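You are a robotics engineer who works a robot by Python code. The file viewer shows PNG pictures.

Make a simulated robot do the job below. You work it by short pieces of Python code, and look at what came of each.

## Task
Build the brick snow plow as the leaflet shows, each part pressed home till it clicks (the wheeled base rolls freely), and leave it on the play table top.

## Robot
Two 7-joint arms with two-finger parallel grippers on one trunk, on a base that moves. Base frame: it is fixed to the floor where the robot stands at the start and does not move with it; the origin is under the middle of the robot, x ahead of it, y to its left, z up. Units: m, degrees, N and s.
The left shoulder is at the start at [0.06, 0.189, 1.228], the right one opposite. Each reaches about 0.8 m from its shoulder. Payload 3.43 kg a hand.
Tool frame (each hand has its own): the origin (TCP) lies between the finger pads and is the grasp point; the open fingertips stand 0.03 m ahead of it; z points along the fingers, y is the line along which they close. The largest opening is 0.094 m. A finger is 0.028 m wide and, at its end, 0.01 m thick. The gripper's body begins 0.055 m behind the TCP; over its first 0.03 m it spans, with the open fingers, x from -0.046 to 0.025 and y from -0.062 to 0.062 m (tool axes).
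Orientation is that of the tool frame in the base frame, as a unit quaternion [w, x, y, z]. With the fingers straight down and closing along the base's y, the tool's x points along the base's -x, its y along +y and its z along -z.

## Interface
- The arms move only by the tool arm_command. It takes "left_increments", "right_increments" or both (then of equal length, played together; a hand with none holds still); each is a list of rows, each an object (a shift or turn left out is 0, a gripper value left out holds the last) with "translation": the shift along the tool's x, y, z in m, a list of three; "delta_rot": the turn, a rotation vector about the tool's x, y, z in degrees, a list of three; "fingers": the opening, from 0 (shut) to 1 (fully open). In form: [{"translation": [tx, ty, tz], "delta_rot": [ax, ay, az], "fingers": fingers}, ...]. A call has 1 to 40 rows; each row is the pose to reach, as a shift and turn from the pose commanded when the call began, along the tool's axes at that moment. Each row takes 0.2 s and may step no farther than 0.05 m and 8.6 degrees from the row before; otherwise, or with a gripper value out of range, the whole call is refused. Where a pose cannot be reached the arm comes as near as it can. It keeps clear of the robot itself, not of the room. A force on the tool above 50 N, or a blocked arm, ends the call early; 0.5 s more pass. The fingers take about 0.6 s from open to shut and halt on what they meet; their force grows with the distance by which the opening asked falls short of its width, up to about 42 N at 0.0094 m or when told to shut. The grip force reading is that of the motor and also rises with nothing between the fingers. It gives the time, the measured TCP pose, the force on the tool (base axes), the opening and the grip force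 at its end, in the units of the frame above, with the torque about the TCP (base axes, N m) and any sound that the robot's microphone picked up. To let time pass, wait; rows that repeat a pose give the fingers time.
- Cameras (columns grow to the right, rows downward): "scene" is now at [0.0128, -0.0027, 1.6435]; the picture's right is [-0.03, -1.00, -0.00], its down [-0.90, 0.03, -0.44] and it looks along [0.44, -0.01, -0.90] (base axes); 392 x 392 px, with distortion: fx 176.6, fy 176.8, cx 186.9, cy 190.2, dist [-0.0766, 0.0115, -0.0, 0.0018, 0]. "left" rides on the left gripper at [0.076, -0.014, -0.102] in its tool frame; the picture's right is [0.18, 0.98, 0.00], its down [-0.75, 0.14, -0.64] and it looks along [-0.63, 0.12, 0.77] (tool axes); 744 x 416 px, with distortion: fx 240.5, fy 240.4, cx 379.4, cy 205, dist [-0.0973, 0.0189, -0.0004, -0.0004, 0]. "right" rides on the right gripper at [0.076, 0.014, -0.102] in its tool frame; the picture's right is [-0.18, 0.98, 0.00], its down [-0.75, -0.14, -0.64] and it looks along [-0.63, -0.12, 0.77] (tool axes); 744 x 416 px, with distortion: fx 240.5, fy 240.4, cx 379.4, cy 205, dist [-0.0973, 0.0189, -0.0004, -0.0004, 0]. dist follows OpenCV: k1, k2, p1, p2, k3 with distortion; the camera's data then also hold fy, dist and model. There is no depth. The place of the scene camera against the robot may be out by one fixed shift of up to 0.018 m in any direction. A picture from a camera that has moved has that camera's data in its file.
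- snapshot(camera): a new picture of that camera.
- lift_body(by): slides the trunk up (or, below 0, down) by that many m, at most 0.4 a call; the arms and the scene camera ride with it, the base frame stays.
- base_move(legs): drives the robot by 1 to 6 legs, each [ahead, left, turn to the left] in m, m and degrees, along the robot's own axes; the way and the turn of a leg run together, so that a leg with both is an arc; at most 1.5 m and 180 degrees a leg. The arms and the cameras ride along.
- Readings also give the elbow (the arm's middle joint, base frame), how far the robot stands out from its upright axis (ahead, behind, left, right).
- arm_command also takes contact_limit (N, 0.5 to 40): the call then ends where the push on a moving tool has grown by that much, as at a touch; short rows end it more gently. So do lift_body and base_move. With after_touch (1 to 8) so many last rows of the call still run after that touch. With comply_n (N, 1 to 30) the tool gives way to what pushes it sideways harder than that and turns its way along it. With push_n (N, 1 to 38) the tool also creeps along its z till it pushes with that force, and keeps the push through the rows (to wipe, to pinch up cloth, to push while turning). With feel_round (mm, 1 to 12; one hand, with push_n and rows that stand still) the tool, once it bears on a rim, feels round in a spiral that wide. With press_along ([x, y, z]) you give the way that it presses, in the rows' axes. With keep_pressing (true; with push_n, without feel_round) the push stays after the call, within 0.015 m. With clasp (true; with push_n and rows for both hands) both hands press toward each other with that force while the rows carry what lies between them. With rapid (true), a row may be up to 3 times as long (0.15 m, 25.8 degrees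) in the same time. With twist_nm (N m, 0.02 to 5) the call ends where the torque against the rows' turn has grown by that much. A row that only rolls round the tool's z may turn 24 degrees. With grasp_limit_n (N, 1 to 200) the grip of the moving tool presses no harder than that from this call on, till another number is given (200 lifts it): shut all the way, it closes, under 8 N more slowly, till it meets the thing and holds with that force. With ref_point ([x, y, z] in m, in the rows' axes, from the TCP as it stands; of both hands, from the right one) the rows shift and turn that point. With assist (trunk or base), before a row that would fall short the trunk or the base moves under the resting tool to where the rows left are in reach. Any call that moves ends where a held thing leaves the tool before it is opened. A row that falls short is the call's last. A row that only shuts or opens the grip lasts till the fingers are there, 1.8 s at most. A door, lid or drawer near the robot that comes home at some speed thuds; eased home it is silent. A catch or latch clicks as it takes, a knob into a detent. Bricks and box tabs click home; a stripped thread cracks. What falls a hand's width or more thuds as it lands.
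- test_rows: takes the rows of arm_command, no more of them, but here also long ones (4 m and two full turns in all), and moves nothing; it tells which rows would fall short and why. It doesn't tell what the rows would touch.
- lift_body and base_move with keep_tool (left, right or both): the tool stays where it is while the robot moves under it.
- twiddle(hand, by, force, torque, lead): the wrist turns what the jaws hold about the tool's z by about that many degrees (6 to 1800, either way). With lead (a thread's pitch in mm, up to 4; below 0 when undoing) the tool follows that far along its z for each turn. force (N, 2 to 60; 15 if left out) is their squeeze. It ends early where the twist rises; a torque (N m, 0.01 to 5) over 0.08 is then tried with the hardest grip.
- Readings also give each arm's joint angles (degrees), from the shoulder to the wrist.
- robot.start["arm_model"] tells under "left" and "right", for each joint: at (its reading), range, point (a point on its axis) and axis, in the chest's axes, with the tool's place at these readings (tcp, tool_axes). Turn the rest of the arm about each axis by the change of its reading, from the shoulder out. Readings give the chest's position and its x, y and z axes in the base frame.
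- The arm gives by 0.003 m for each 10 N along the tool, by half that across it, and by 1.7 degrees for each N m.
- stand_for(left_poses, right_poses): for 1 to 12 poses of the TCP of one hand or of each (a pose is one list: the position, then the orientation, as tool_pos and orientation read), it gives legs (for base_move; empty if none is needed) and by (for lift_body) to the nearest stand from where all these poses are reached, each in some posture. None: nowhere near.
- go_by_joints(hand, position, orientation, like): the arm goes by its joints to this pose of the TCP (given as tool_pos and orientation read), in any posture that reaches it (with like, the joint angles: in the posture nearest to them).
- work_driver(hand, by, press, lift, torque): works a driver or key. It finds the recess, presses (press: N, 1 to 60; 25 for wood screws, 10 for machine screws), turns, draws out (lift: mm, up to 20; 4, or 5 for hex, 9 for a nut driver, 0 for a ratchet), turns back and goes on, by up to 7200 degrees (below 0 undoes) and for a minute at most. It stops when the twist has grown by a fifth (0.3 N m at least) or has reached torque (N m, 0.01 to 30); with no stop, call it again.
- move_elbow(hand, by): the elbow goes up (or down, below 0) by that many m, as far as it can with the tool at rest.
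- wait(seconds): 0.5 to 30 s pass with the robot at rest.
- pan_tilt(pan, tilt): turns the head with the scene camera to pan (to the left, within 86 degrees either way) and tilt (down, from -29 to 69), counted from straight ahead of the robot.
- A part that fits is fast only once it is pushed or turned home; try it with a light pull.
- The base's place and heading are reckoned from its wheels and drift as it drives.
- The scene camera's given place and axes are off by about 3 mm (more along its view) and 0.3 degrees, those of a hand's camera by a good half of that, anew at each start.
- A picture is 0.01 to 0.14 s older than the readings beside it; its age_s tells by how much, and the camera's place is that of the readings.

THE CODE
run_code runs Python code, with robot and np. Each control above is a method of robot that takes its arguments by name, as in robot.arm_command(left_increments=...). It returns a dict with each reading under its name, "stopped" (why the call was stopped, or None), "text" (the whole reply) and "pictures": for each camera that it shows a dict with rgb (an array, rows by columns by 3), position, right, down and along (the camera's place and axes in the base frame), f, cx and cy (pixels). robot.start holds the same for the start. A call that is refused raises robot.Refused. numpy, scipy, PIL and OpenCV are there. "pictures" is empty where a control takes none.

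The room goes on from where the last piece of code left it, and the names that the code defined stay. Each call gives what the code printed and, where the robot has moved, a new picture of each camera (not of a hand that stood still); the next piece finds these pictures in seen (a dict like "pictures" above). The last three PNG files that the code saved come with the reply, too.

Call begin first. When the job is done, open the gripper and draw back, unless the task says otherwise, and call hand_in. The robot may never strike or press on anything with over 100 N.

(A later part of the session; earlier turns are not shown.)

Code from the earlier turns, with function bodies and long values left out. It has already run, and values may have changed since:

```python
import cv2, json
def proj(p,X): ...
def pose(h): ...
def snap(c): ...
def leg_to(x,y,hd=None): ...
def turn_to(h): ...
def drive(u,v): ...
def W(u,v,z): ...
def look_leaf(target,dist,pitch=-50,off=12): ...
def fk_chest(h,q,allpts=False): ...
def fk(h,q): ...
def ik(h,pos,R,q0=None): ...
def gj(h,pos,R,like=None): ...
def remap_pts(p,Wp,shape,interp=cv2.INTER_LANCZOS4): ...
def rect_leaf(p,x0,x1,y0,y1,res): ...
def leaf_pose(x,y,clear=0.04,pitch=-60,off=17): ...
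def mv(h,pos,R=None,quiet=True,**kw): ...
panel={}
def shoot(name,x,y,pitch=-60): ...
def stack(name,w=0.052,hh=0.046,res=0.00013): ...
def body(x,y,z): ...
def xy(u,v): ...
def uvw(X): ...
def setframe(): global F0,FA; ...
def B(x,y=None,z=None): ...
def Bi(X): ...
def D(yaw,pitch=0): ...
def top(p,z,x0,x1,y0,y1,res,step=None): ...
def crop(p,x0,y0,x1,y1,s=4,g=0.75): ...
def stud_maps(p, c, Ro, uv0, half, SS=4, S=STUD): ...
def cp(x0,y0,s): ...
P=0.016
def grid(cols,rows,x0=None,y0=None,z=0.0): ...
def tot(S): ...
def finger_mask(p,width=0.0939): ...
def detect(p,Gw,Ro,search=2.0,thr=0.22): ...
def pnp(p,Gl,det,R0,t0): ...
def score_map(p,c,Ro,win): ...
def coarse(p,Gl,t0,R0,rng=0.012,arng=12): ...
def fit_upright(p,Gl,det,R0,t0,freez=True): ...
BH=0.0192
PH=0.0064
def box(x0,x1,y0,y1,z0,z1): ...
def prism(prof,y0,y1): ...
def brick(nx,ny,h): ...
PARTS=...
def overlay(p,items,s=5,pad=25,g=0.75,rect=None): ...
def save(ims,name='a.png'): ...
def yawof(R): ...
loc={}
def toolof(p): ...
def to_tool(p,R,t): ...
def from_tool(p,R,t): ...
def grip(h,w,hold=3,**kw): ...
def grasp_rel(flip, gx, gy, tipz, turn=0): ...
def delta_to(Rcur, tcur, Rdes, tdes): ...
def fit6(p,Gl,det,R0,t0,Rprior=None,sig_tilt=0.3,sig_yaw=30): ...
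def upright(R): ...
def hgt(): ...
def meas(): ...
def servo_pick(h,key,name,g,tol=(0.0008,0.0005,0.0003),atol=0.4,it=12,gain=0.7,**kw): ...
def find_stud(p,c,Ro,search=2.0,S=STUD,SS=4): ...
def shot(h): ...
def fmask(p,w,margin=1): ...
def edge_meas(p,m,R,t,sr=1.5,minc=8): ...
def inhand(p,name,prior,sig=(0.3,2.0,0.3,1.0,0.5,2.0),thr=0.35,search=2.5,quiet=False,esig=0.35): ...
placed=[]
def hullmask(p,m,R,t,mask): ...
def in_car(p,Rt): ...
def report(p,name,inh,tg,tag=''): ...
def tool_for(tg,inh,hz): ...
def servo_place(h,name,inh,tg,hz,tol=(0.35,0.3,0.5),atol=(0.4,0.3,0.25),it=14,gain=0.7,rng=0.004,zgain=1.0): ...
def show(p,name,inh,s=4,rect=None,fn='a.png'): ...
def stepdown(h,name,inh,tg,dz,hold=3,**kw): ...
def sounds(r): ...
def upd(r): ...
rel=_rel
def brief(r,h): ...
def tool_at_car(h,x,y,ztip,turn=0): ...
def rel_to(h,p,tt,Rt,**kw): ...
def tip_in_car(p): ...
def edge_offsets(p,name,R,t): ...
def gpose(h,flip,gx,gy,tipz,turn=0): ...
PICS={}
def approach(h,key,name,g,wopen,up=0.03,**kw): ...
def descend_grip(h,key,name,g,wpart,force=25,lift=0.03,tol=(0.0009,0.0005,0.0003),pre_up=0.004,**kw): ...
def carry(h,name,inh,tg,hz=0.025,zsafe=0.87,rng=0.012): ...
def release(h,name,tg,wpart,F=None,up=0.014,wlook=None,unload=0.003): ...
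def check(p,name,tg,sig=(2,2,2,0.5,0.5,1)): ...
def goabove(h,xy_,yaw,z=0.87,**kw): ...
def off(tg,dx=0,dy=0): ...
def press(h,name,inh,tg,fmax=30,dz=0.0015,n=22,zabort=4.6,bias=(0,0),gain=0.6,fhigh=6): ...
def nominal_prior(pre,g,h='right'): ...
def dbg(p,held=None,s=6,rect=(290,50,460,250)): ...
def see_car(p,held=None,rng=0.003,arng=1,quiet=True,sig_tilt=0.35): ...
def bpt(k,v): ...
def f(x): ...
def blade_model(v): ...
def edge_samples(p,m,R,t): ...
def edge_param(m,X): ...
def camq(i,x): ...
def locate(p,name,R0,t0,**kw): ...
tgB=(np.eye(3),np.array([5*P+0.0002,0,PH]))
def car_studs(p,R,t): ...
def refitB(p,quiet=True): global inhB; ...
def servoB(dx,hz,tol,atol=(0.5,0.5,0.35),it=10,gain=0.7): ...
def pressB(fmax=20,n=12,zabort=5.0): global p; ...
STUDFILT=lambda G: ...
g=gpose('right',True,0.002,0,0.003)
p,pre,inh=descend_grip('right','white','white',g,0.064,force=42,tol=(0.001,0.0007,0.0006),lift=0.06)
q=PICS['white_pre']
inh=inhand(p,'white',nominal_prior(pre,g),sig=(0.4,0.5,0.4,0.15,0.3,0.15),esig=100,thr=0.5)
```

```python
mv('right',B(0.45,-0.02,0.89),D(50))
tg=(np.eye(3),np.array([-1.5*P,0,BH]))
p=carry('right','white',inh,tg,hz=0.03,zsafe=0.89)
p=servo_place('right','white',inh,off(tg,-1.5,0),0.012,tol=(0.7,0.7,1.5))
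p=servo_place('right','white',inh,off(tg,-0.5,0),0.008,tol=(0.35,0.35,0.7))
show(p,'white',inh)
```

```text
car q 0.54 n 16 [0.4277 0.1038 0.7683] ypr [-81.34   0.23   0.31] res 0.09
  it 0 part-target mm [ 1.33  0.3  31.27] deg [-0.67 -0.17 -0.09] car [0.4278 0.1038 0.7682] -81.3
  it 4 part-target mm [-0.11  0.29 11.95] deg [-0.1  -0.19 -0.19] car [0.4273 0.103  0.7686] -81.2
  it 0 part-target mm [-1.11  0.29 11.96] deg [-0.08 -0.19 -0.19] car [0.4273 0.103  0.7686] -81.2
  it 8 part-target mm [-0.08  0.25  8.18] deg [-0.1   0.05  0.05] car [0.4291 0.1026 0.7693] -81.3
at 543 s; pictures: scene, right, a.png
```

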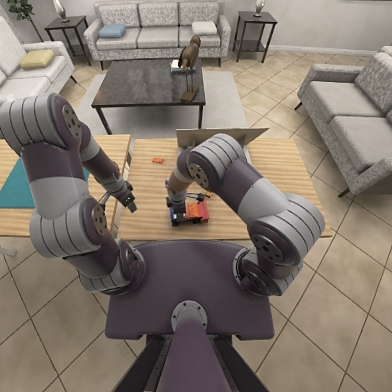

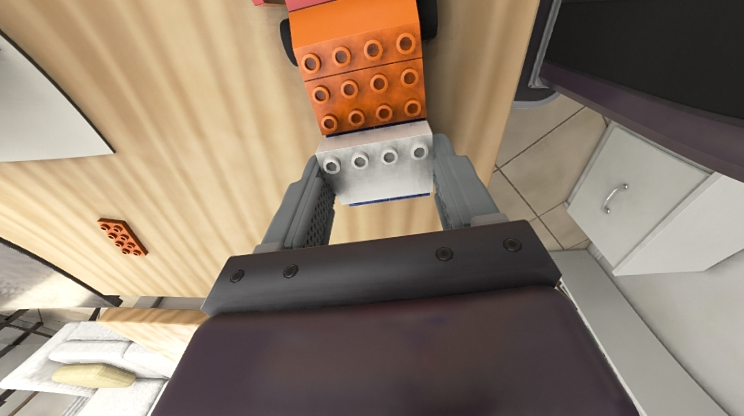

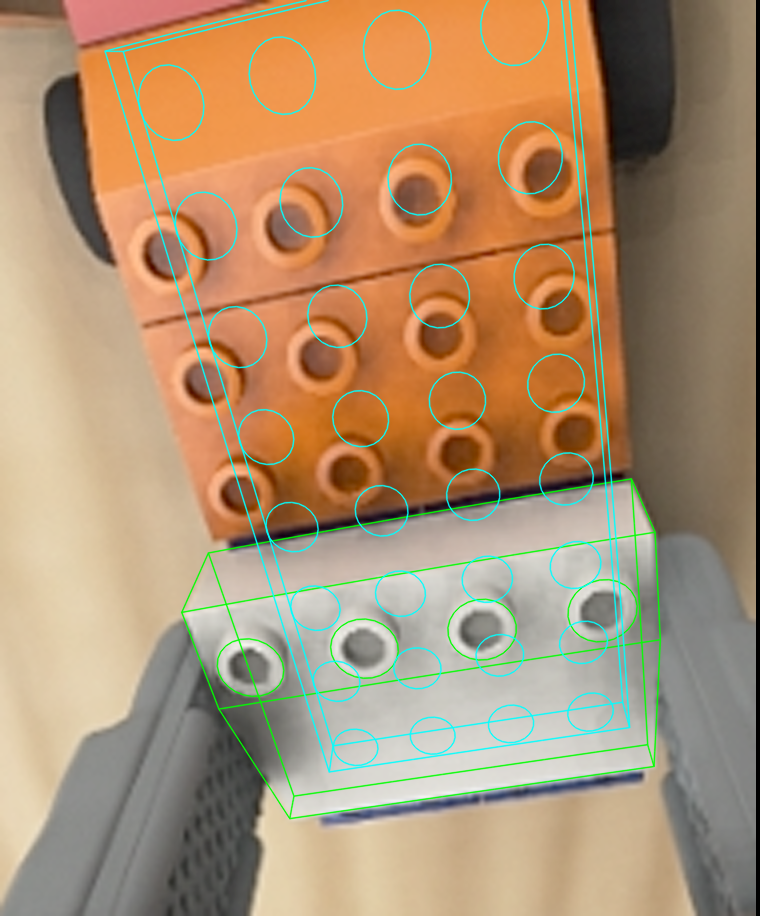

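```python
ck,p=press('right','white',inh,tg,bias=(-0.3,0),zabort=5.3,gain=0.7,fmax=36,n=26)
if ck:
    r,p,e,F=stepdown('right','white',inh,tg,0.001)
    p,est=release('right','white',tg,0.064,unload=0.007)
    show(p,'white',est)
```

```text
F [ 0.1 -0.1  0.1] T [-0.    0.    0.01] part-target mm [-0.51 -0.72  7.29] deg [-0.06 -0.01  0.02] car [0.4285 0.1034 0.7691] -81.2
F [-0.2  0.1 -0.1] T [-0.    0.02 -0.01] part-target mm [0.15 0.16 4.57] deg [-0.18  0.03  0.05] car [0.4285 0.1036 0.7704] -81.2
F [-0.   0.6  0.4] T [0.04 0.02 0.  ] part-target mm [-0.33 -0.51  3.88] deg [-0.13 -0.04  0.05] car [0.4282 0.1033 0.7699] -81.2
F [-0.1  0.6  1.3] T [ 0.06 -0.03  0.08] part-target mm [-0.    0.11  3.35] deg [-0.07  0.06 -0.22] car [0.4279 0.1031 0.7699] -80.9
F [-0.  -0.1  4.6] T [ 0.01 -0.01  0.05] part-target mm [-0.06  0.18  3.36] deg [ 0.1   0.46 -0.24] car [0.4279 0.1024 0.7701] -80.9
F [ 0.1 -0.6  9.6] T [-0.02 -0.05  0.05] part-target mm [-0.06  0.16  3.17] deg [-0.01  0.5  -0.22] car [0.4279 0.1025 0.7702] -80.9
F [ 0.2 -0.4 14.8] T [-0.09 -0.01  0.05] part-target mm [-0.07  0.17  2.97] deg [ 0.11  0.55 -0.21] car [0.4279 0.1021 0.7702] -80.9
F [ 0.  -1.8 20.4] T [-0.08 -0.05  0.02] part-target mm [-0.08  0.19  2.79] deg [ 0.17  0.62 -0.23] car [0.4278 0.1035 0.769 ] -80.9
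F [ 0.  -1.4 23.2] T [-0.06  0.02  0.06] part-target mm [-0.09  0.2   2.67] deg [ 0.24  0.7  -0.23] car [0.4278 0.1034 0.769 ] -80.9
F [ 0.1 -3.1 23. ] T [-0.13  0.1  -0.01] part-target mm [-0.06  0.18  0.5 ] deg [ 0.03  0.6  -0.21] car [0.4276 0.1033 0.7693] -81.0
F [-0.  -2.3 27.8] T [-0.16  0.03  0.06] part-target mm [-0.05  0.14  0.12] deg [ 0.17  0.49 -0.18] car [0.428  0.1022 0.7691] -81.0
F [-0.4 -4.9 33.6] T [-0.11 -0.12  0.05] part-target mm [-0.05  0.16  0.08] deg [ 0.2   0.4  -0.19] car [0.4272 0.1047 0.7702] -81.0
F [ 0.  -5.  38.5] T [-0.13 -0.23  0.03] part-target mm [-0.04  0.14 -0.02] deg [ 0.19  0.22 -0.17] car [0.4276 0.1046 0.7686] -81.0
at 555 s; pictures: scene, right
```

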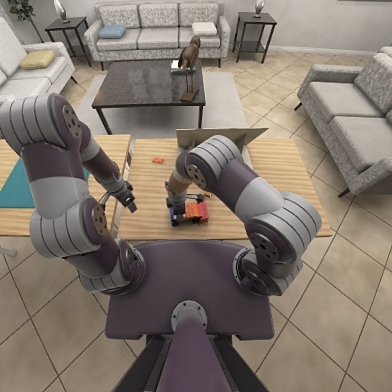

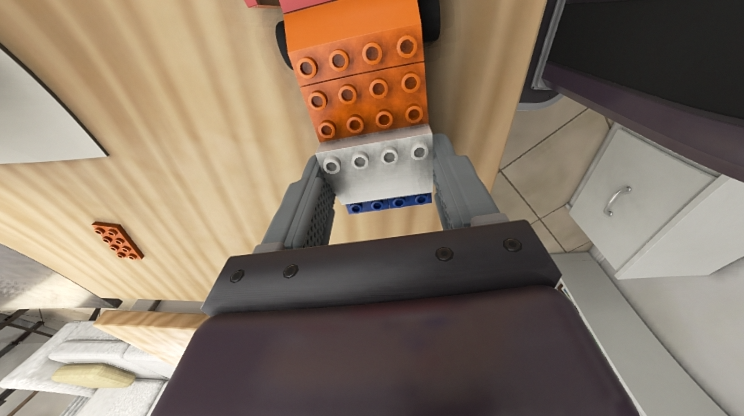

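```python
r=upd(robot.wait(seconds=0.6)); print(sounds(r),r['right_mean force'])
print(robot.snapshot(camera='right')['text'])
i2=inhand(p,'white',inh,sig=(1,1,1.5,0.3,1.5,0.3),esig=100,thr=0.5); report(p,'white',i2,tg); edge_offsets(p,'white',*from_tool(p,*inh))
p,est=release('right','white',tg,0.064,unload=0.009,wlook=0.085)
R,t=loc['car']; edge_offsets(p,'white',R,R@tg[1]+t)
save([overlay(p,[(PARTS['white'],R,R@tg[1]+t)],s=6)])
```

```text
[] [-4.97, -2.3, 38.49]
taken
  fit white : studs [0, 1, 2] shift [ 0.08 -0.08 -0.07 -0.06 -0.07  0.04] res [0.03 0.07 0.04] edges 80 0.41
 part-target mm [0.04 0.22 0.06] deg [ 0.13  0.29 -0.21] car [0.4276 0.1046 0.7686] -81.0
[ 24. -32.   0.] [24. 32.  0.] 15 px -0.20 px/mm [ 1.62 -0.   -0.64]
[ 24.  -32.   19.2] [24.  32.  19.2] 30 px 0.40 px/mm [ 1.76 -0.   -0.81]
[ 8.  32.  19.2] [-24.   32.    6.4] 3 px 0.10 px/mm [-0.26  1.28  0.65]
[  8.  -32.   19.2] [ 8.  32.  19.2] 8 px 0.55 px/mm [ 1.53 -0.   -0.91]
[-24.  -32.    6.4] [-24.   32.    6.4] 30 px -0.90 px/mm [ 1.15 -0.   -0.89]
   ## t=555.9 ['heard: click']
right pos [0.424  0.1246 0.8241] yaw 99.3 z [ 0.003  0.006 -1.   ] F [-3.6  0.2 13.7] w 0.0626 g 41.9 stop: 
right pos [0.4247 0.1238 0.8241] yaw 99.3 z [ 0.     0.006 -1.   ] F [-0.4 -0.1 -0.1] w 0.0716 g 0.1 stop: 
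right pos [0.4248 0.1254 0.8326] yaw 99.2 z [ 0.     0.006 -1.   ] F [ 0.4 -1.1 -0.2] w 0.0845 g 0.0 stop: 
  fit white : studs [0, 1, 2, 3] shift [ 0.05 -0.08  0.04 -0.05 -0.    0.03] res [0.06 0.1  0.01 0.02] edges 104 0.40
CHECK part-target mm [ 0.05  0.08 -0.04] deg [-0.05  0.   -0.03] car [0.4284 0.103  0.768 ] -81.0
[ 24. -32.   0.] [24. 32.  0.] 13 px 0.20 px/mm [ 1.56 -0.   -0.58]
[ 24.  -32.   19.2] [  8.  -32.   19.2] 6 px -0.35 px/mm [ 0.    1.78 -0.26]
[24.  32.  19.2] [ 8.  32.  19.2] 6 px 0.40 px/mm [-0.    1.6   0.57]
[ 24.  -32.   19.2] [24.  32.  19.2] 30 px 0.40 px/mm [ 1.7  -0.   -0.73]
[  8.  -32.   19.2] [-24.  -32.    6.4] 15 px -0.40 px/mm [ 0.11  1.54 -0.29]
[ 8.  32.  19.2] [-24.   32.    6.4] 15 px 0.50 px/mm [-0.25  1.34  0.62]
[  8.  -32.   19.2] [ 8.  32.  19.2] 8 px 0.90 px/mm [ 1.49 -0.   -0.83]
[-24.  -32.    6.4] [-24.   32.    6.4] 30 px -1.00 px/mm [ 1.13 -0.   -0.82]
at 560 s; pictures: scene, right, a.png
```

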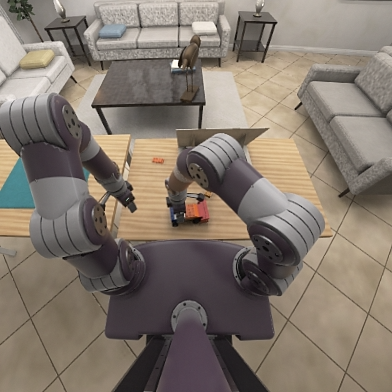

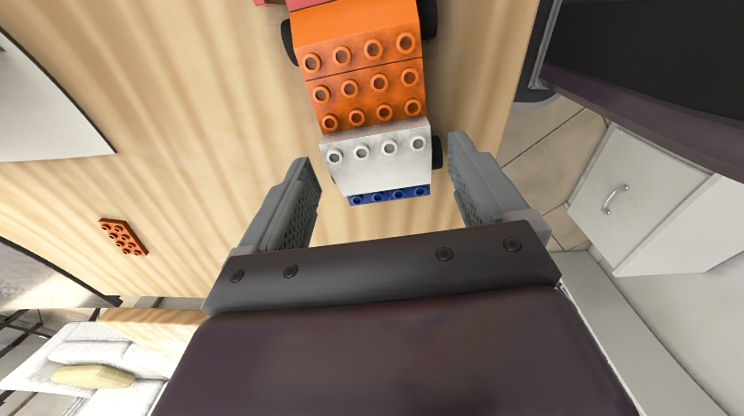

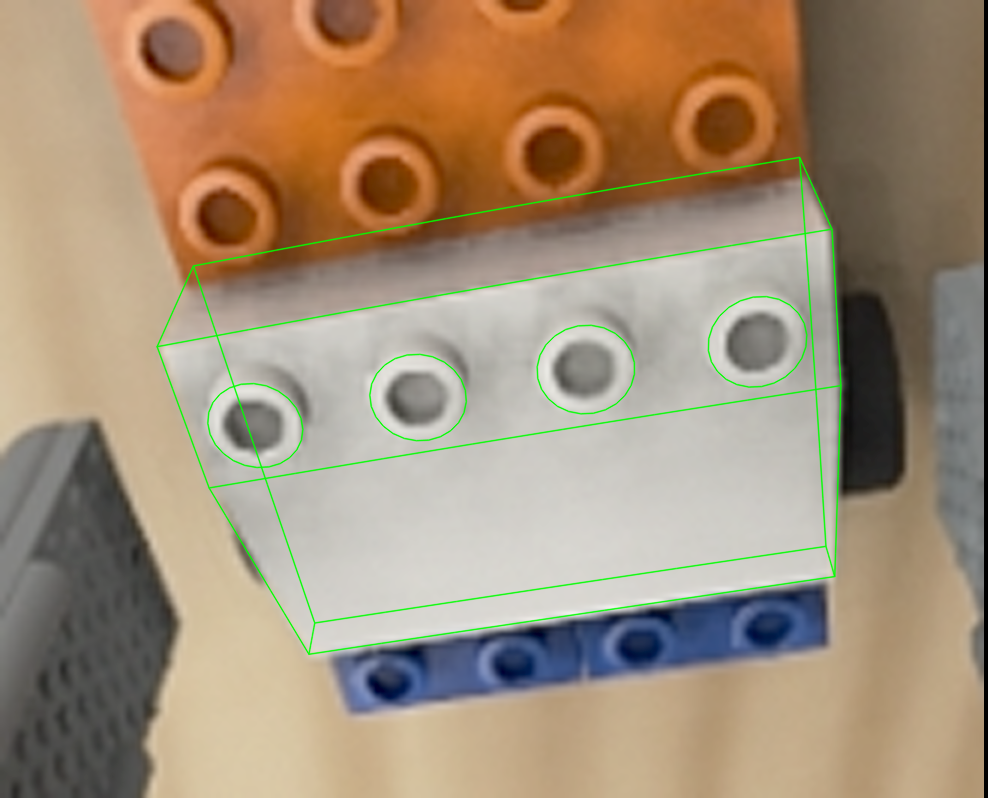

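```python
w=Bi(loc['win1'][1]); ws=[]
goabove('right',B(0.46,-0.1,0),65,z=0.89)
for yaw in (65.4,-24.6,-114.6):
    o=w[:2]-0.02*np.array([np.cos(np.radians(yaw)),np.sin(np.radians(yaw))])
    mv('right',B(o[0],o[1],0.84),D(yaw),hold=1,fingers=0.7); q=shot('right'); ws.append(q)
    loc['win1']=locate(q,'window',*loc['win1'],rng=0.005,arng=3)
    q['Rt']=loc['win1']
def cut(q,Rt,s=9):
    V=np.array([e for ee in PARTS['window']['E'] for e in ee])@Rt[0].T+Rt[1]; uv=proj(q,V); x0,y0=(uv.min(0)-8).astype(int); x1,y1=(uv.max(0)+8).astype(int)
    return crop(q,x0,y0,x1,y1,s)[::-1,::-1]
save([cut(q,q['Rt']) for q in ws])
```

```text
window q 0.76 n 2 [ 0.4926 -0.4123  0.7365] ypr [-24.31  -0.    -0.  ] res 0.00
window q 0.80 n 2 [ 0.4926 -0.4122  0.7379] ypr [-24.5  -0.   -0. ] res 0.00
window q 0.73 n 2 [ 0.4929 -0.4131  0.7363] ypr [-24.65  -0.     0.  ] res 0.00
at 571 s; pictures: scene, right, a.png
```

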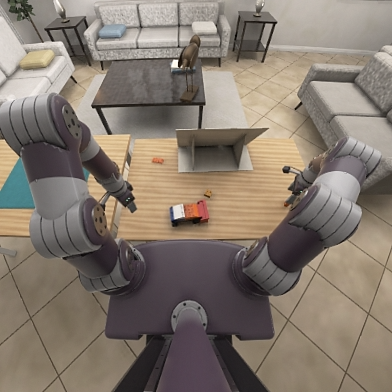

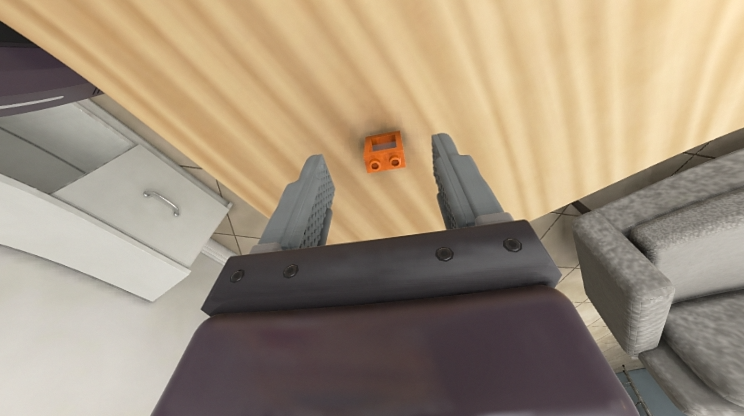

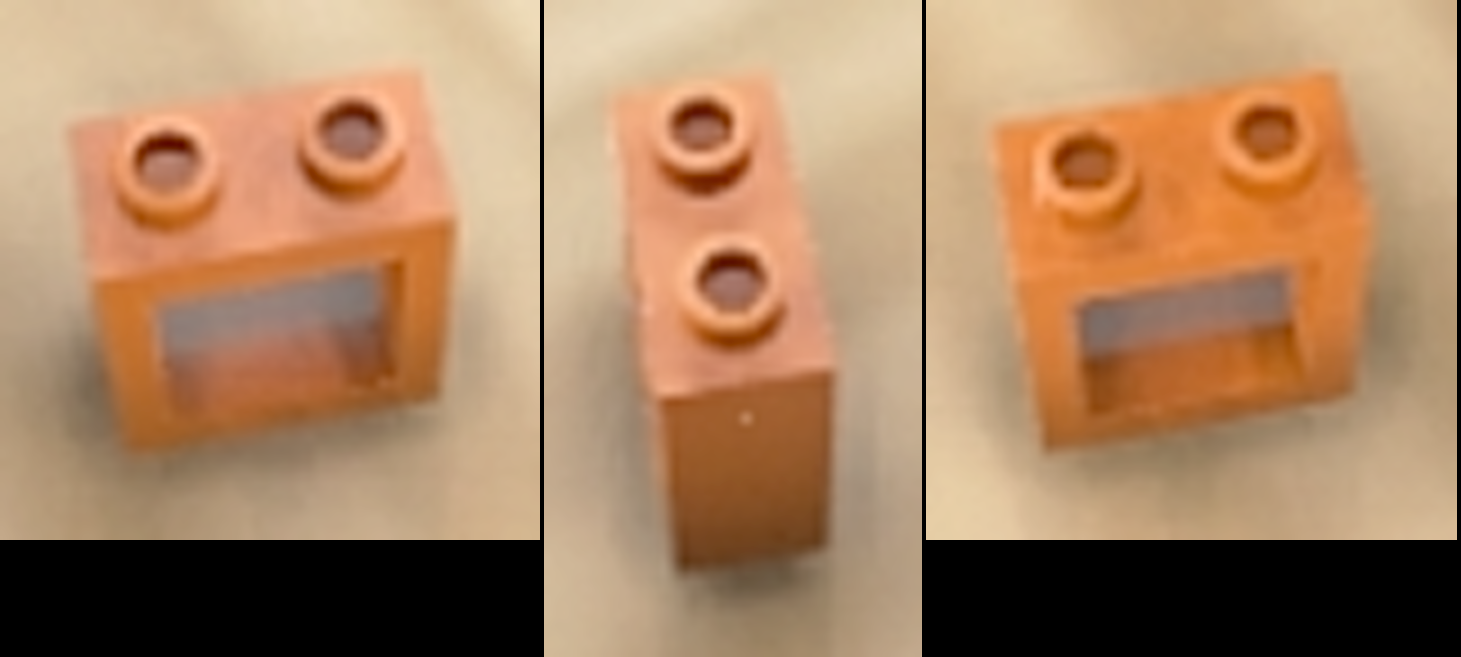

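```python
def stack2(name,cx,cy,w,hh,res,amt=1.0,sig=None):
    x,y,L=panel[name]; 
    x+=cx; y+=cy; W2=w+0.012; H2=hh+0.012
    ims=[rect_leaf(p,x-W2,x+W2,y-H2,y+H2,res).astype('f4') for p in L]
    sg=0.00026/res; g0=cv2.GaussianBlur(ims[0].mean(2),(0,0),sg); acc=[ims[0]]; H,Wd=g0.shape
    for im in ims[1:]:
        g1=cv2.GaussianBlur(im.mean(2),(0,0),sg); sh,_=cv2.phaseCorrelate(g0.astype('f8'),g1.astype('f8'),cv2.createHanningWindow((Wd,H),cv2.CV_64F))
        Wm=np.array([[1,0,sh[0]],[0,1,sh[1]]],'f4')
        try:
            _,Wm=cv2.findTransformECC(g0,g1,Wm,cv2.MOTION_AFFINE,(3,100,1e-5),None,1)
            acc.append(cv2.warpAffine(im,Wm,(Wd,H),flags=cv2.INTER_LINEAR|cv2.WARP_INVERSE_MAP,borderMode=cv2.BORDER_REPLICATE))
        except Exception as e: print('ecc fail')
    m=np.mean(acc,0); m=m+amt*(m-cv2.GaussianBlur(m,(0,0),0.00045/res)); k=int(0.012/res)
    return np.clip(m,0,255).astype('u1')[k:-k,k:-k]
save([stack2(9,-0.004,0.010,0.018,0.018,0.00004),stack2(7,-0.002,0.008,0.014,0.016,0.000036)],'a.png')
save([stack2(8,-0.002,-0.008,0.014,0.013,0.00004),stack2(7,0.039,0.034,0.009,0.01,0.00003)],'b.png')
```

```text
at 571 s; pictures: a.png, b.png
```

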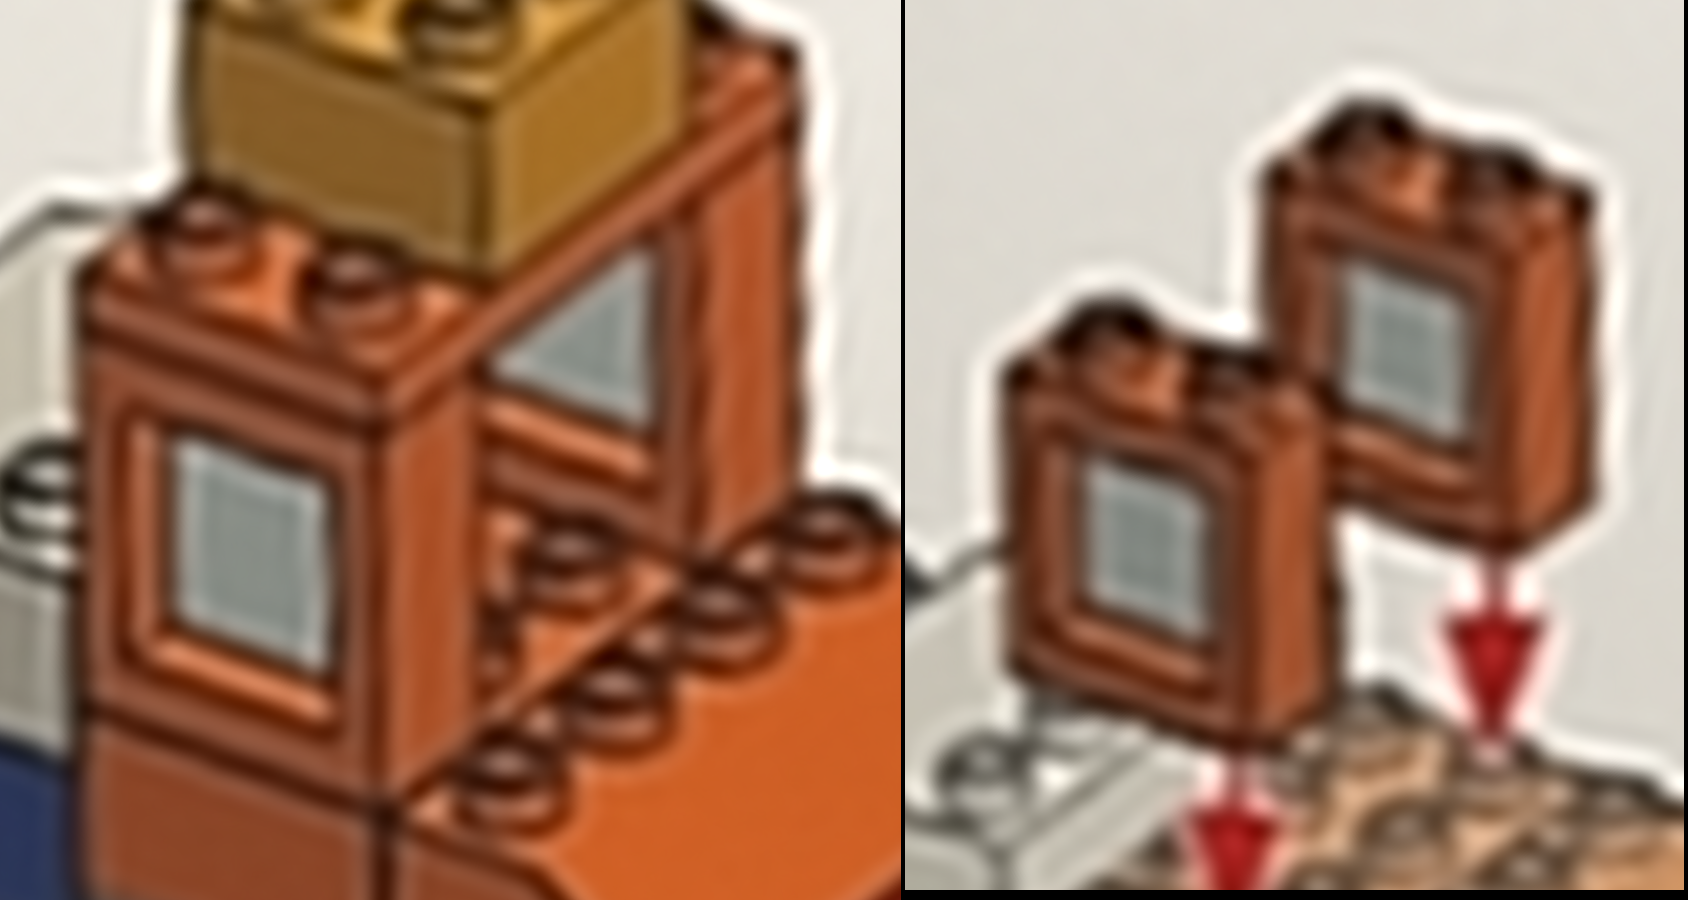

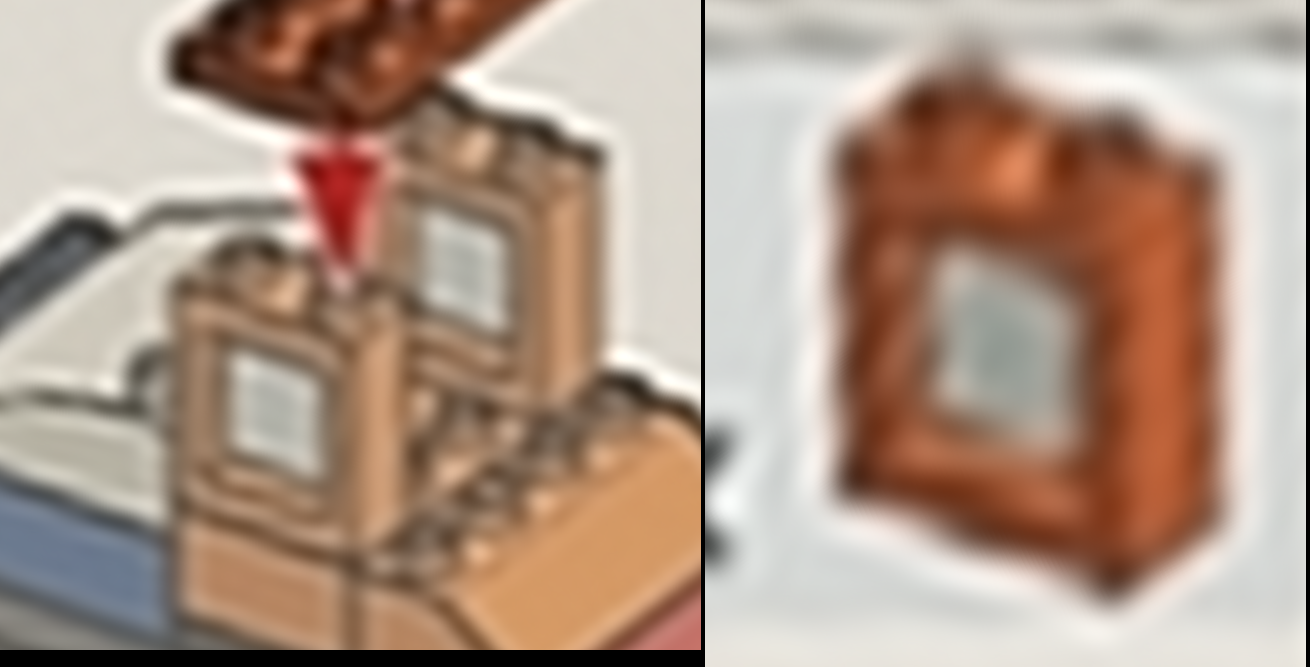

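```python
ws=[]
for yaw in (-114.6,-24.6,65.4):
    u=np.array([np.cos(np.radians(yaw)),np.sin(np.radians(yaw))]); v=np.array([-u[1],u[0]])
    o=w[:2]-0.045*u
    mv('right',B(o[0],o[1],0.84),D(yaw),fingers=1.0)
    if yaw==-24.6: continue
    mv('right',B(o[0],o[1],0.805),D(yaw),hold=1); q=shot('right'); ws.append(q)
    q['Rt']=locate(q,'window',*loc['win1'],rng=0.005,arng=3)
    mv('right',B(o[0],o[1],0.84),D(yaw))
def face(q,s):
    R,t=q['Rt']; X,Z=np.meshgrid(np.arange(-0.02,0.02,0.00007),np.arange(0.048,-0.004,-0.00007))
    return remap_pts(q,np.stack([-s*X,np.full_like(X,s*0.008),Z],-1)@R.T+t,X.shape)
save([face(ws[0],1),face(ws[1],-1)])
```

```text
window q 0.72 n 2 [ 0.493  -0.4106  0.7379] ypr [-24.09   0.     0.  ] res 0.00
window q 0.82 n 2 [ 0.4939 -0.4123  0.7367] ypr [-24.07  -0.    -0.  ] res 0.00
at 581 s; pictures: scene, right, a.png
```

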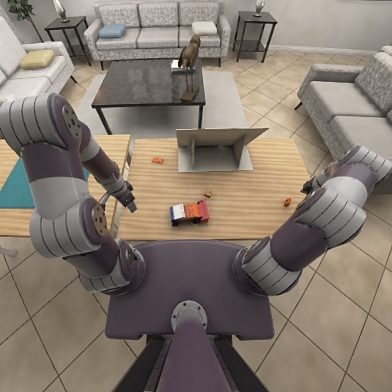

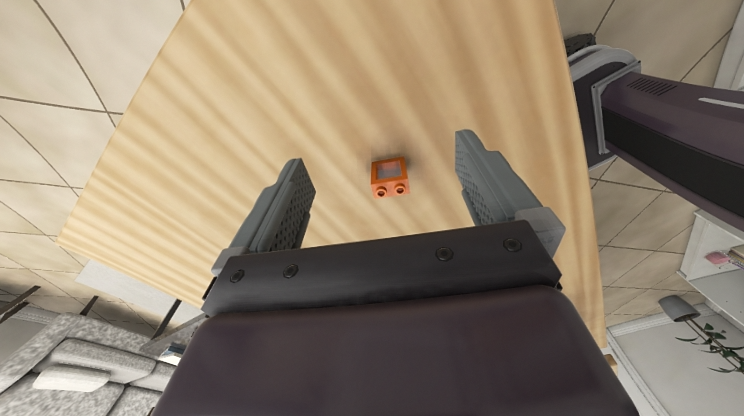

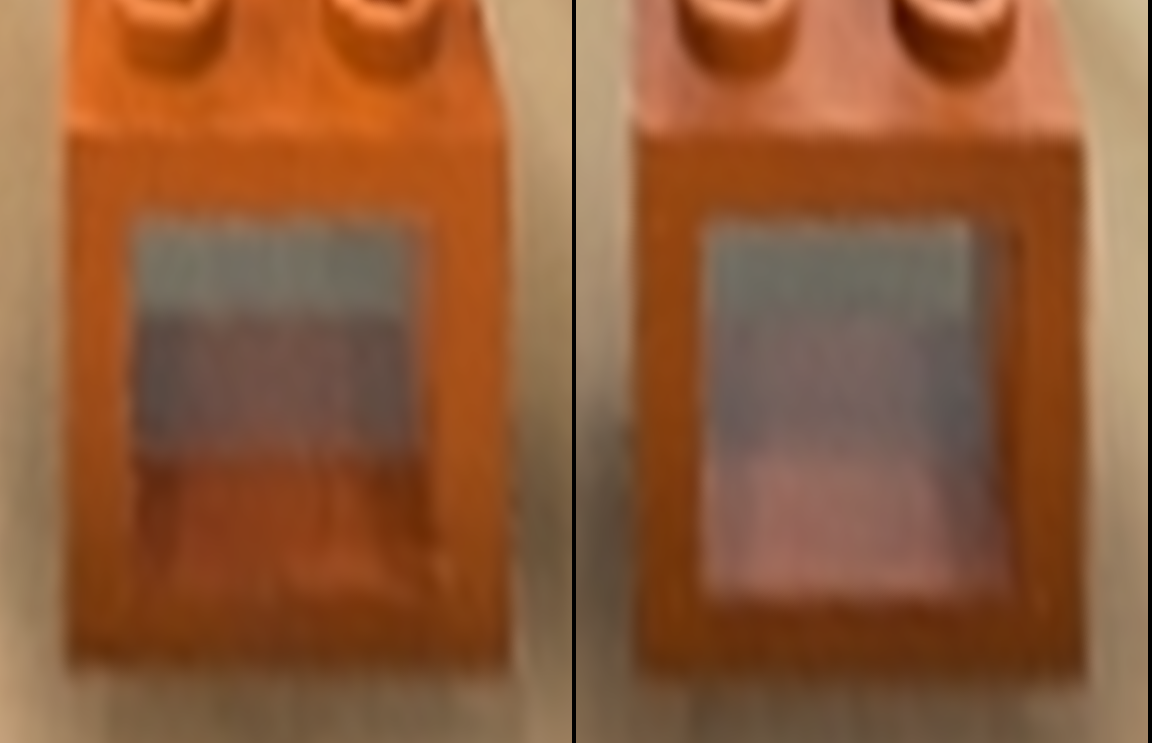

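```python
def edge_table(p,name,Rt):
    m=PARTS[name]; X,eu,nn=edge_meas(p,m,*Rt); d=((eu-proj(p,X@Rt[0].T+Rt[1]))*nn).sum(1); k,_=edge_param(m,X)
    return {int(i):round(float(np.median(d[k==i])),2) for i in np.unique(k) if (k==i).sum()>=3}
loc['win1']=ws[1]['Rt']
g=gpose('right',False,0,0,0.021,turn=90)
p=approach('right','win1','window',g,0.052,up=0.032)
p,pre,inh=descend_grip('right','win1','window',g,0.032,force=30,tol=(0.001,0.0006,0.001),lift=0.06)
q=PICS['win1_pre']; print(edge_table(q,'window',from_tool(q,*pre)))
inh=inhand(p,'window',nominal_prior(pre,g),sig=(0.5,0.4,0.4,0.15,0.2,0.2),esig=100,thr=0.5); print(*[np.round(a*k,2) for a,k in zip(delta_to(*inh,*g),(1000,1))])
print(edge_table(p,'window',from_tool(p,*inh)))
save([overlay(q,[(PARTS['window'],*from_tool(q,*pre))],s=8),overlay(p,[(PARTS['window'],*from_tool(p,*inh))],s=8)])
```

```text
window q 0.72 n 2 [ 0.4935 -0.412   0.7368] ypr [-24.36   0.    -0.  ] res 0.00
  it 0 err mm [-0.18 -1.53  5.12] deg [ 0.06 -0.04  0.16]
  it 2 err mm [ 0.31 -0.25  0.22] deg [-0.08 -0.21  0.02]
right pos [ 0.495  -0.4118  0.7913] yaw 65.6 z [-0.003 -0.004 -1.   ] F [-0.9  0.9 -1.8] w 0.0376 g 0.1 stop: 
right pos [ 0.4934 -0.4108  0.7893] yaw 65.7 z [-0.001  0.002 -1.   ] F [0.4 0.3 0.7] w 0.031 g 28.2 stop: 
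right pos [ 0.4935 -0.4128  0.8513] yaw 65.7 z [-0.001  0.002 -1.   ] F [-0.  -1.2 -0.4] w 0.031 g 28.4 stop: 
  fit window : studs [0, 1] shift [-0.31 -0.04 -0.27  0.46  0.14 -0.37] res [0.16 0.56] edges 38 0.11
  vs plan [-0.12  0.13 -0.04] [ 0.37 -0.07 -0.35]
{0: 0.2, 2: 0.65, 4: 0.2, 5: 0.3, 6: 0.0, 9: 0.15, 10: -0.1}
  fit window : studs [0, 1] shift [-0.18 -0.14 -0.4   0.03  0.02 -0.08] res [0.15 0.6 ] edges 39 0.20
[ 0.11  0.09 -0.17] [ 0.25 -0.19  0.32]
{4: 0.2, 5: 0.3, 6: -0.15, 9: 0.1}
at 590 s; pictures: scene, right, a.png
```

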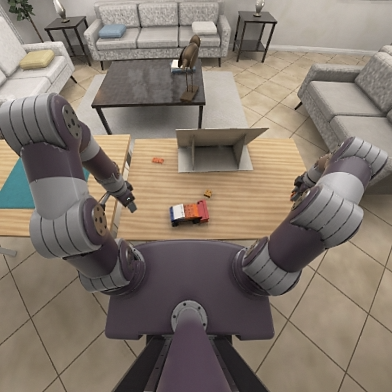

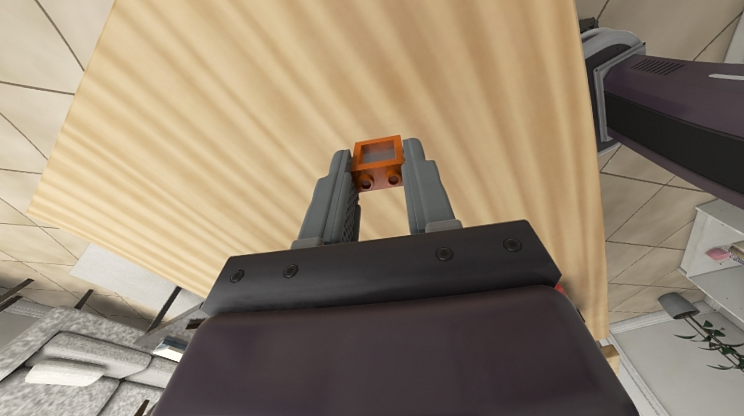

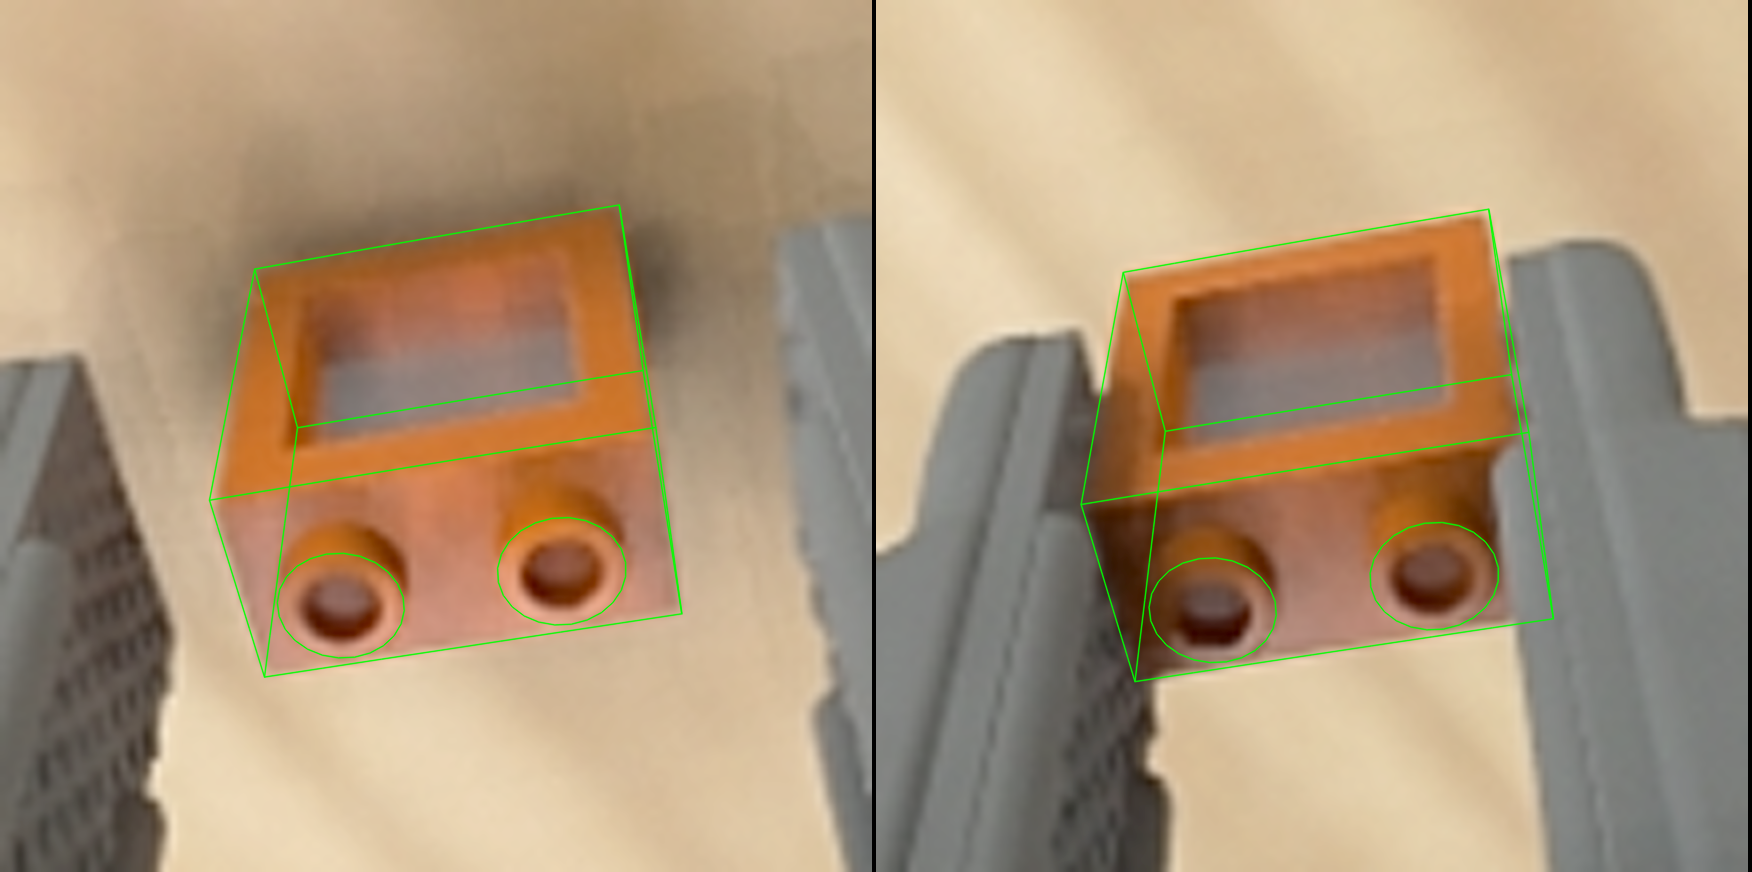

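```python
def place_window(h,inh,tg):
    p=carry(h,'window',inh,tg,hz=0.028,zsafe=0.90)
    p=servo_place(h,'window',inh,off(tg,1.8,0),0.016,tol=(0.6,0.9,1.5),atol=(0.6,0.6,0.6))
    p=servo_place(h,'window',inh,off(tg,1.3,0),0.009,tol=(0.6,0.7,1.2),atol=(0.5,0.5,0.6))
    p=servo_place(h,'window',inh,off(tg,0.5,0),0.006,tol=(0.35,0.35,0.8),atol=(0.4,0.4,0.6))
    return p
tg=(np.eye(3),np.array([P,1.5*P,PH+BH]))
p=place_window('right',inh,tg)
ck,p=press('right','window',inh,tg,bias=(0.3,0),zabort=5.0,gain=0.7,fmax=14,dz=0.0012,fhigh=4)
if ck:
    r,p,e,F=stepdown('right','window',inh,tg,0.001)
    p,est=release('right','window',tg,0.032,unload=0.002,up=0.028)
R,t=loc['car']; save([overlay(p,[(PARTS['window'],R,R@tg[1]+t)],s=6,pad=60)])
```

```text
car q 0.57 n 19 [0.4274 0.1018 0.77  ] ypr [-80.92   0.18  -0.12] res 0.11
  it 0 part-target mm [-5.19 -0.27 26.04] deg [ 0.1  -0.46 -0.41] car [0.4274 0.1018 0.77  ] -80.9
  it 2 part-target mm [ 0.09 -0.52 16.19] deg [ 0.15 -0.09  0.06] car [0.4277 0.1019 0.7686] -80.9
  it 0 part-target mm [ 0.59 -0.5  16.11] deg [ 0.11 -0.06  0.06] car [0.4277 0.1019 0.7686] -80.9
  it 1 part-target mm [ 0.24 -0.13  9.09] deg [0.29 0.01 0.06] car [0.4285 0.1019 0.7707] -80.9
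  it 0 part-target mm [ 1.04 -0.13  9.1 ] deg [ 0.3  -0.    0.06] car [0.4285 0.1019 0.7707] -80.9
  it 7 part-target mm [-0.13  0.14  5.45] deg [ 0.01 -0.21  0.05] car [0.4274 0.102  0.7695] -81.0
F [-0.3 -0.1 -0.1] T [-0.    0.02  0.01] part-target mm [-0.22 -0.06  4.61] deg [ 0.01 -0.14  0.05] car [0.4284 0.1022 0.7694] -81.0
F [-0.   0.2 -0.2] T [ 0.01 -0.02 -0.01] part-target mm [ 0.15 -0.3   4.35] deg [-0.   -0.16  0.15] car [0.4276 0.1021 0.7694] -81.1
F [ 0.  -0.4 -0.1] T [-0.   -0.    0.02] part-target mm [ 0.13 -0.3   4.44] deg [-0.01 -0.16  0.15] car [0.4277 0.102  0.7693] -81.1
F [0.1 0.6 1.9] T [0.08 0.01 0.  ] part-target mm [-0.04  0.08  3.16] deg [ 0.07 -0.11  0.14] car [0.4279 0.101  0.7689] -81.1
F [-0.2  0.4  3.9] T [ 0.01  0.03 -0.01] part-target mm [-0.03  0.06  2.78] deg [ 0.04 -0.16  0.13] car [0.428  0.1007 0.7688] -81.1
F [ 0.4 -0.6  4.9] T [-0.08 -0.03 -0.04] part-target mm [-0.02  0.09  1.47] deg [-0.11 -0.17  0.16] car [0.4277 0.1016 0.7688] -81.1
F [0.1 0.1 5.2] T [-0.01  0.   -0.04] part-target mm [-0.02  0.08  1.4 ] deg [ 0.01 -0.16  0.14] car [0.4291 0.1008 0.7694] -81.0
   ## t=609.9 ['heard: click']
right pos [0.4553 0.0887 0.8492] yaw 9.4 z [-0.006  0.004 -1.   ] F [0.5 0.9 5.6] w 0.031 g 27.7 stop: 
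F [0.1 0.2 5.5] T [ 0.04 -0.01 -0.03] part-target mm [-0.02  0.1  -0.12] deg [ 0.09 -0.12  0.15] car [0.428  0.1011 0.7691] -81.1
F [ 0.1 -0.7  8.1] T [-0.02  0.02 -0.03] part-target mm [-0.02  0.1  -0.13] deg [ 0.08 -0.09  0.15] car [0.4281 0.1012 0.7689] -81.0
right pos [0.4547 0.0906 0.8486] yaw 9.4 z [-0.008  0.002 -1.   ] F [ 0.6 -0.2  0.4] w 0.0398 g 0.0 stop: 
  fit window : studs [0, 1] shift [ 0.05  0.13 -0.58 -0.01  0.1  -0.57] res [0.06 0.03] edges 76 0.10
CHECK part-target mm [-0.12 -0.05  0.58] deg [-0.09  0.01  0.57] car [0.4278 0.1021 0.7687] -81.0
at 614 s; pictures: scene, right, a.png
```

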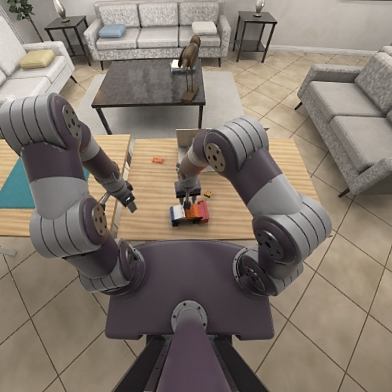

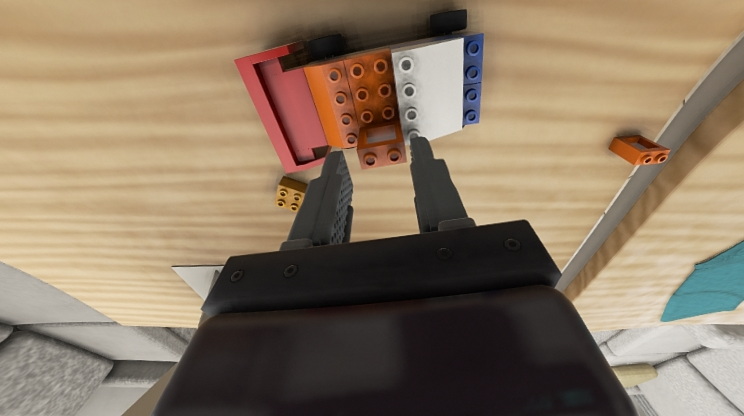

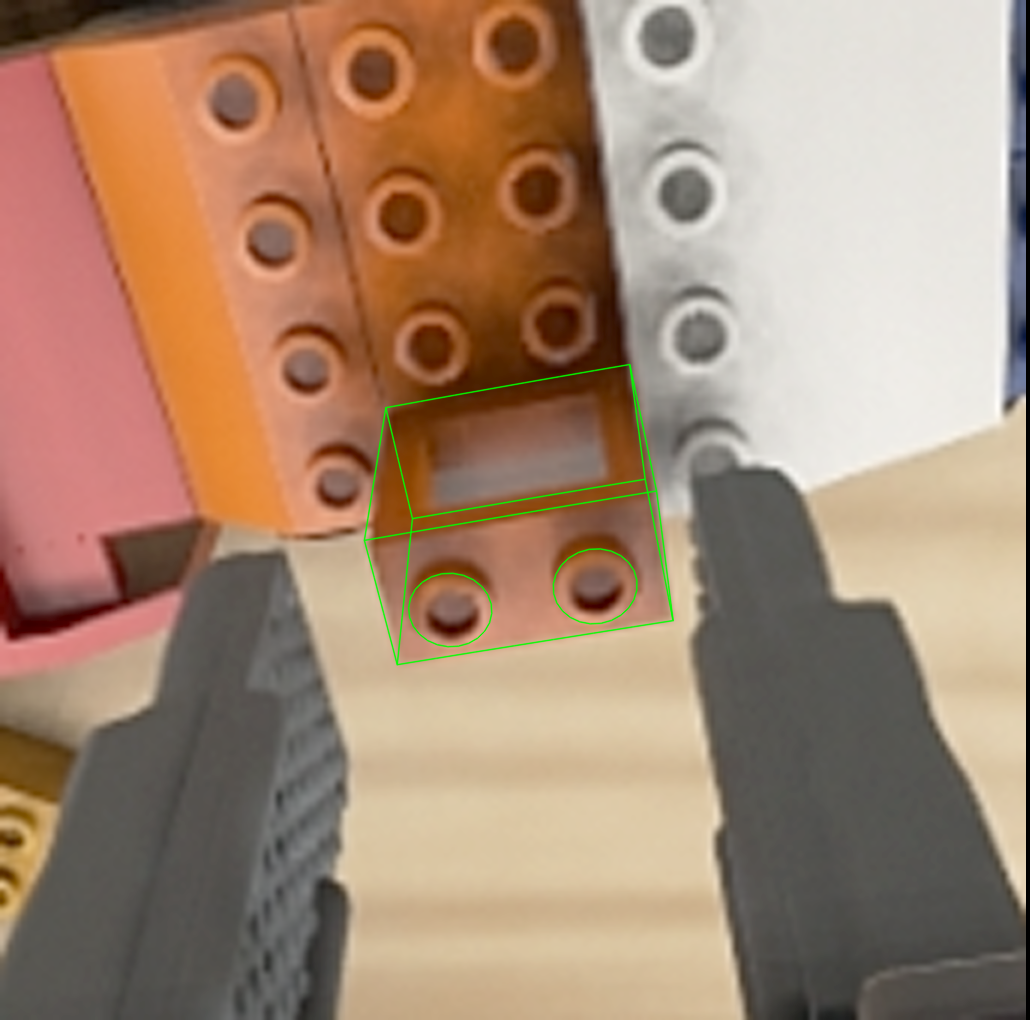

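```python
goabove('right',B(0.42,-0.22,0),0,z=0.92)
TIP=0.0317
goabove('left',loc['win2'][1],5.2,z=0.88,fingers=0.055/0.094)
g=gpose('left',False,0,0,0.021,turn=90)
p=approach('left','win2','window',g,0.052,up=0.032)
p,pre,inh=descend_grip('left','win2','window',g,0.032,force=30,tol=(0.001,0.0006,0.001),lift=0.06)
q=PICS['win2_pre']; print(edge_table(q,'window',from_tool(q,*pre)))
inh=inhand(p,'window',pre,sig=(0.5,1.5,0.4,0.5,0.2,1.0),esig=0.7,thr=0.5); print(*[np.round(a*k,2) for a,k in zip(delta_to(*inh,*g),(1000,1))])
print(edge_table(p,'window',from_tool(p,*inh)))
save([overlay(q,[(PARTS['window'],*from_tool(q,*pre))],s=8),overlay(p,[(PARTS['window'],*from_tool(p,*inh))],s=8)])
```

```text
window q 0.68 n 2 [0.4872 0.3732 0.7395] ypr [-84.4   0.   -0. ] res 0.00
  it 0 err mm [ 0.33 -0.02  4.79] deg [-0.41  0.24  0.01]
  it 1 err mm [ 0.25 -0.15  0.34] deg [0.17 0.36 0.31]
left pos [0.4865 0.3734 0.7922] yaw 5.5 z [ 0.002  0.004 -1.   ] F [-1.  -0.4  0.6] w 0.0377 g 0.1 stop: 
left pos [0.4867 0.3735 0.7921] yaw 5.6 z [-0.002  0.    -1.   ] F [ 0.7 -0.1  0.8] w 0.0309 g 25.2 stop: 
left pos [0.4861 0.3733 0.8513] yaw 5.6 z [-0.002  0.    -1.   ] F [0.3 0.3 1. ] w 0.0309 g 25.6 stop: 
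  fit window : studs [0, 1] shift [-0.42  0.38 -0.13 -0.51 -0.46 -0.66] res [0.71 0.62] edges 37 0.18
  vs plan [ 0.25 -0.25  0.21] [-0.34 -0.11 -0.34]
{0: -0.1, 2: 0.2, 4: 0.5, 5: 0.3, 6: 0.2, 9: 0.05, 10: -0.15}
  fit window : studs [0, 1] shift [-0.45  0.26  0.13 -0.25 -0.24 -0.54] res [0.66 0.65] edges 37 0.20
[ 0.02 -0.12  0.47] [-0.08  0.11 -0.23]
{0: 0.1, 4: 0.3, 5: 0.2, 9: 0.0}
at 628 s; pictures: scene, right, left, a.png
```

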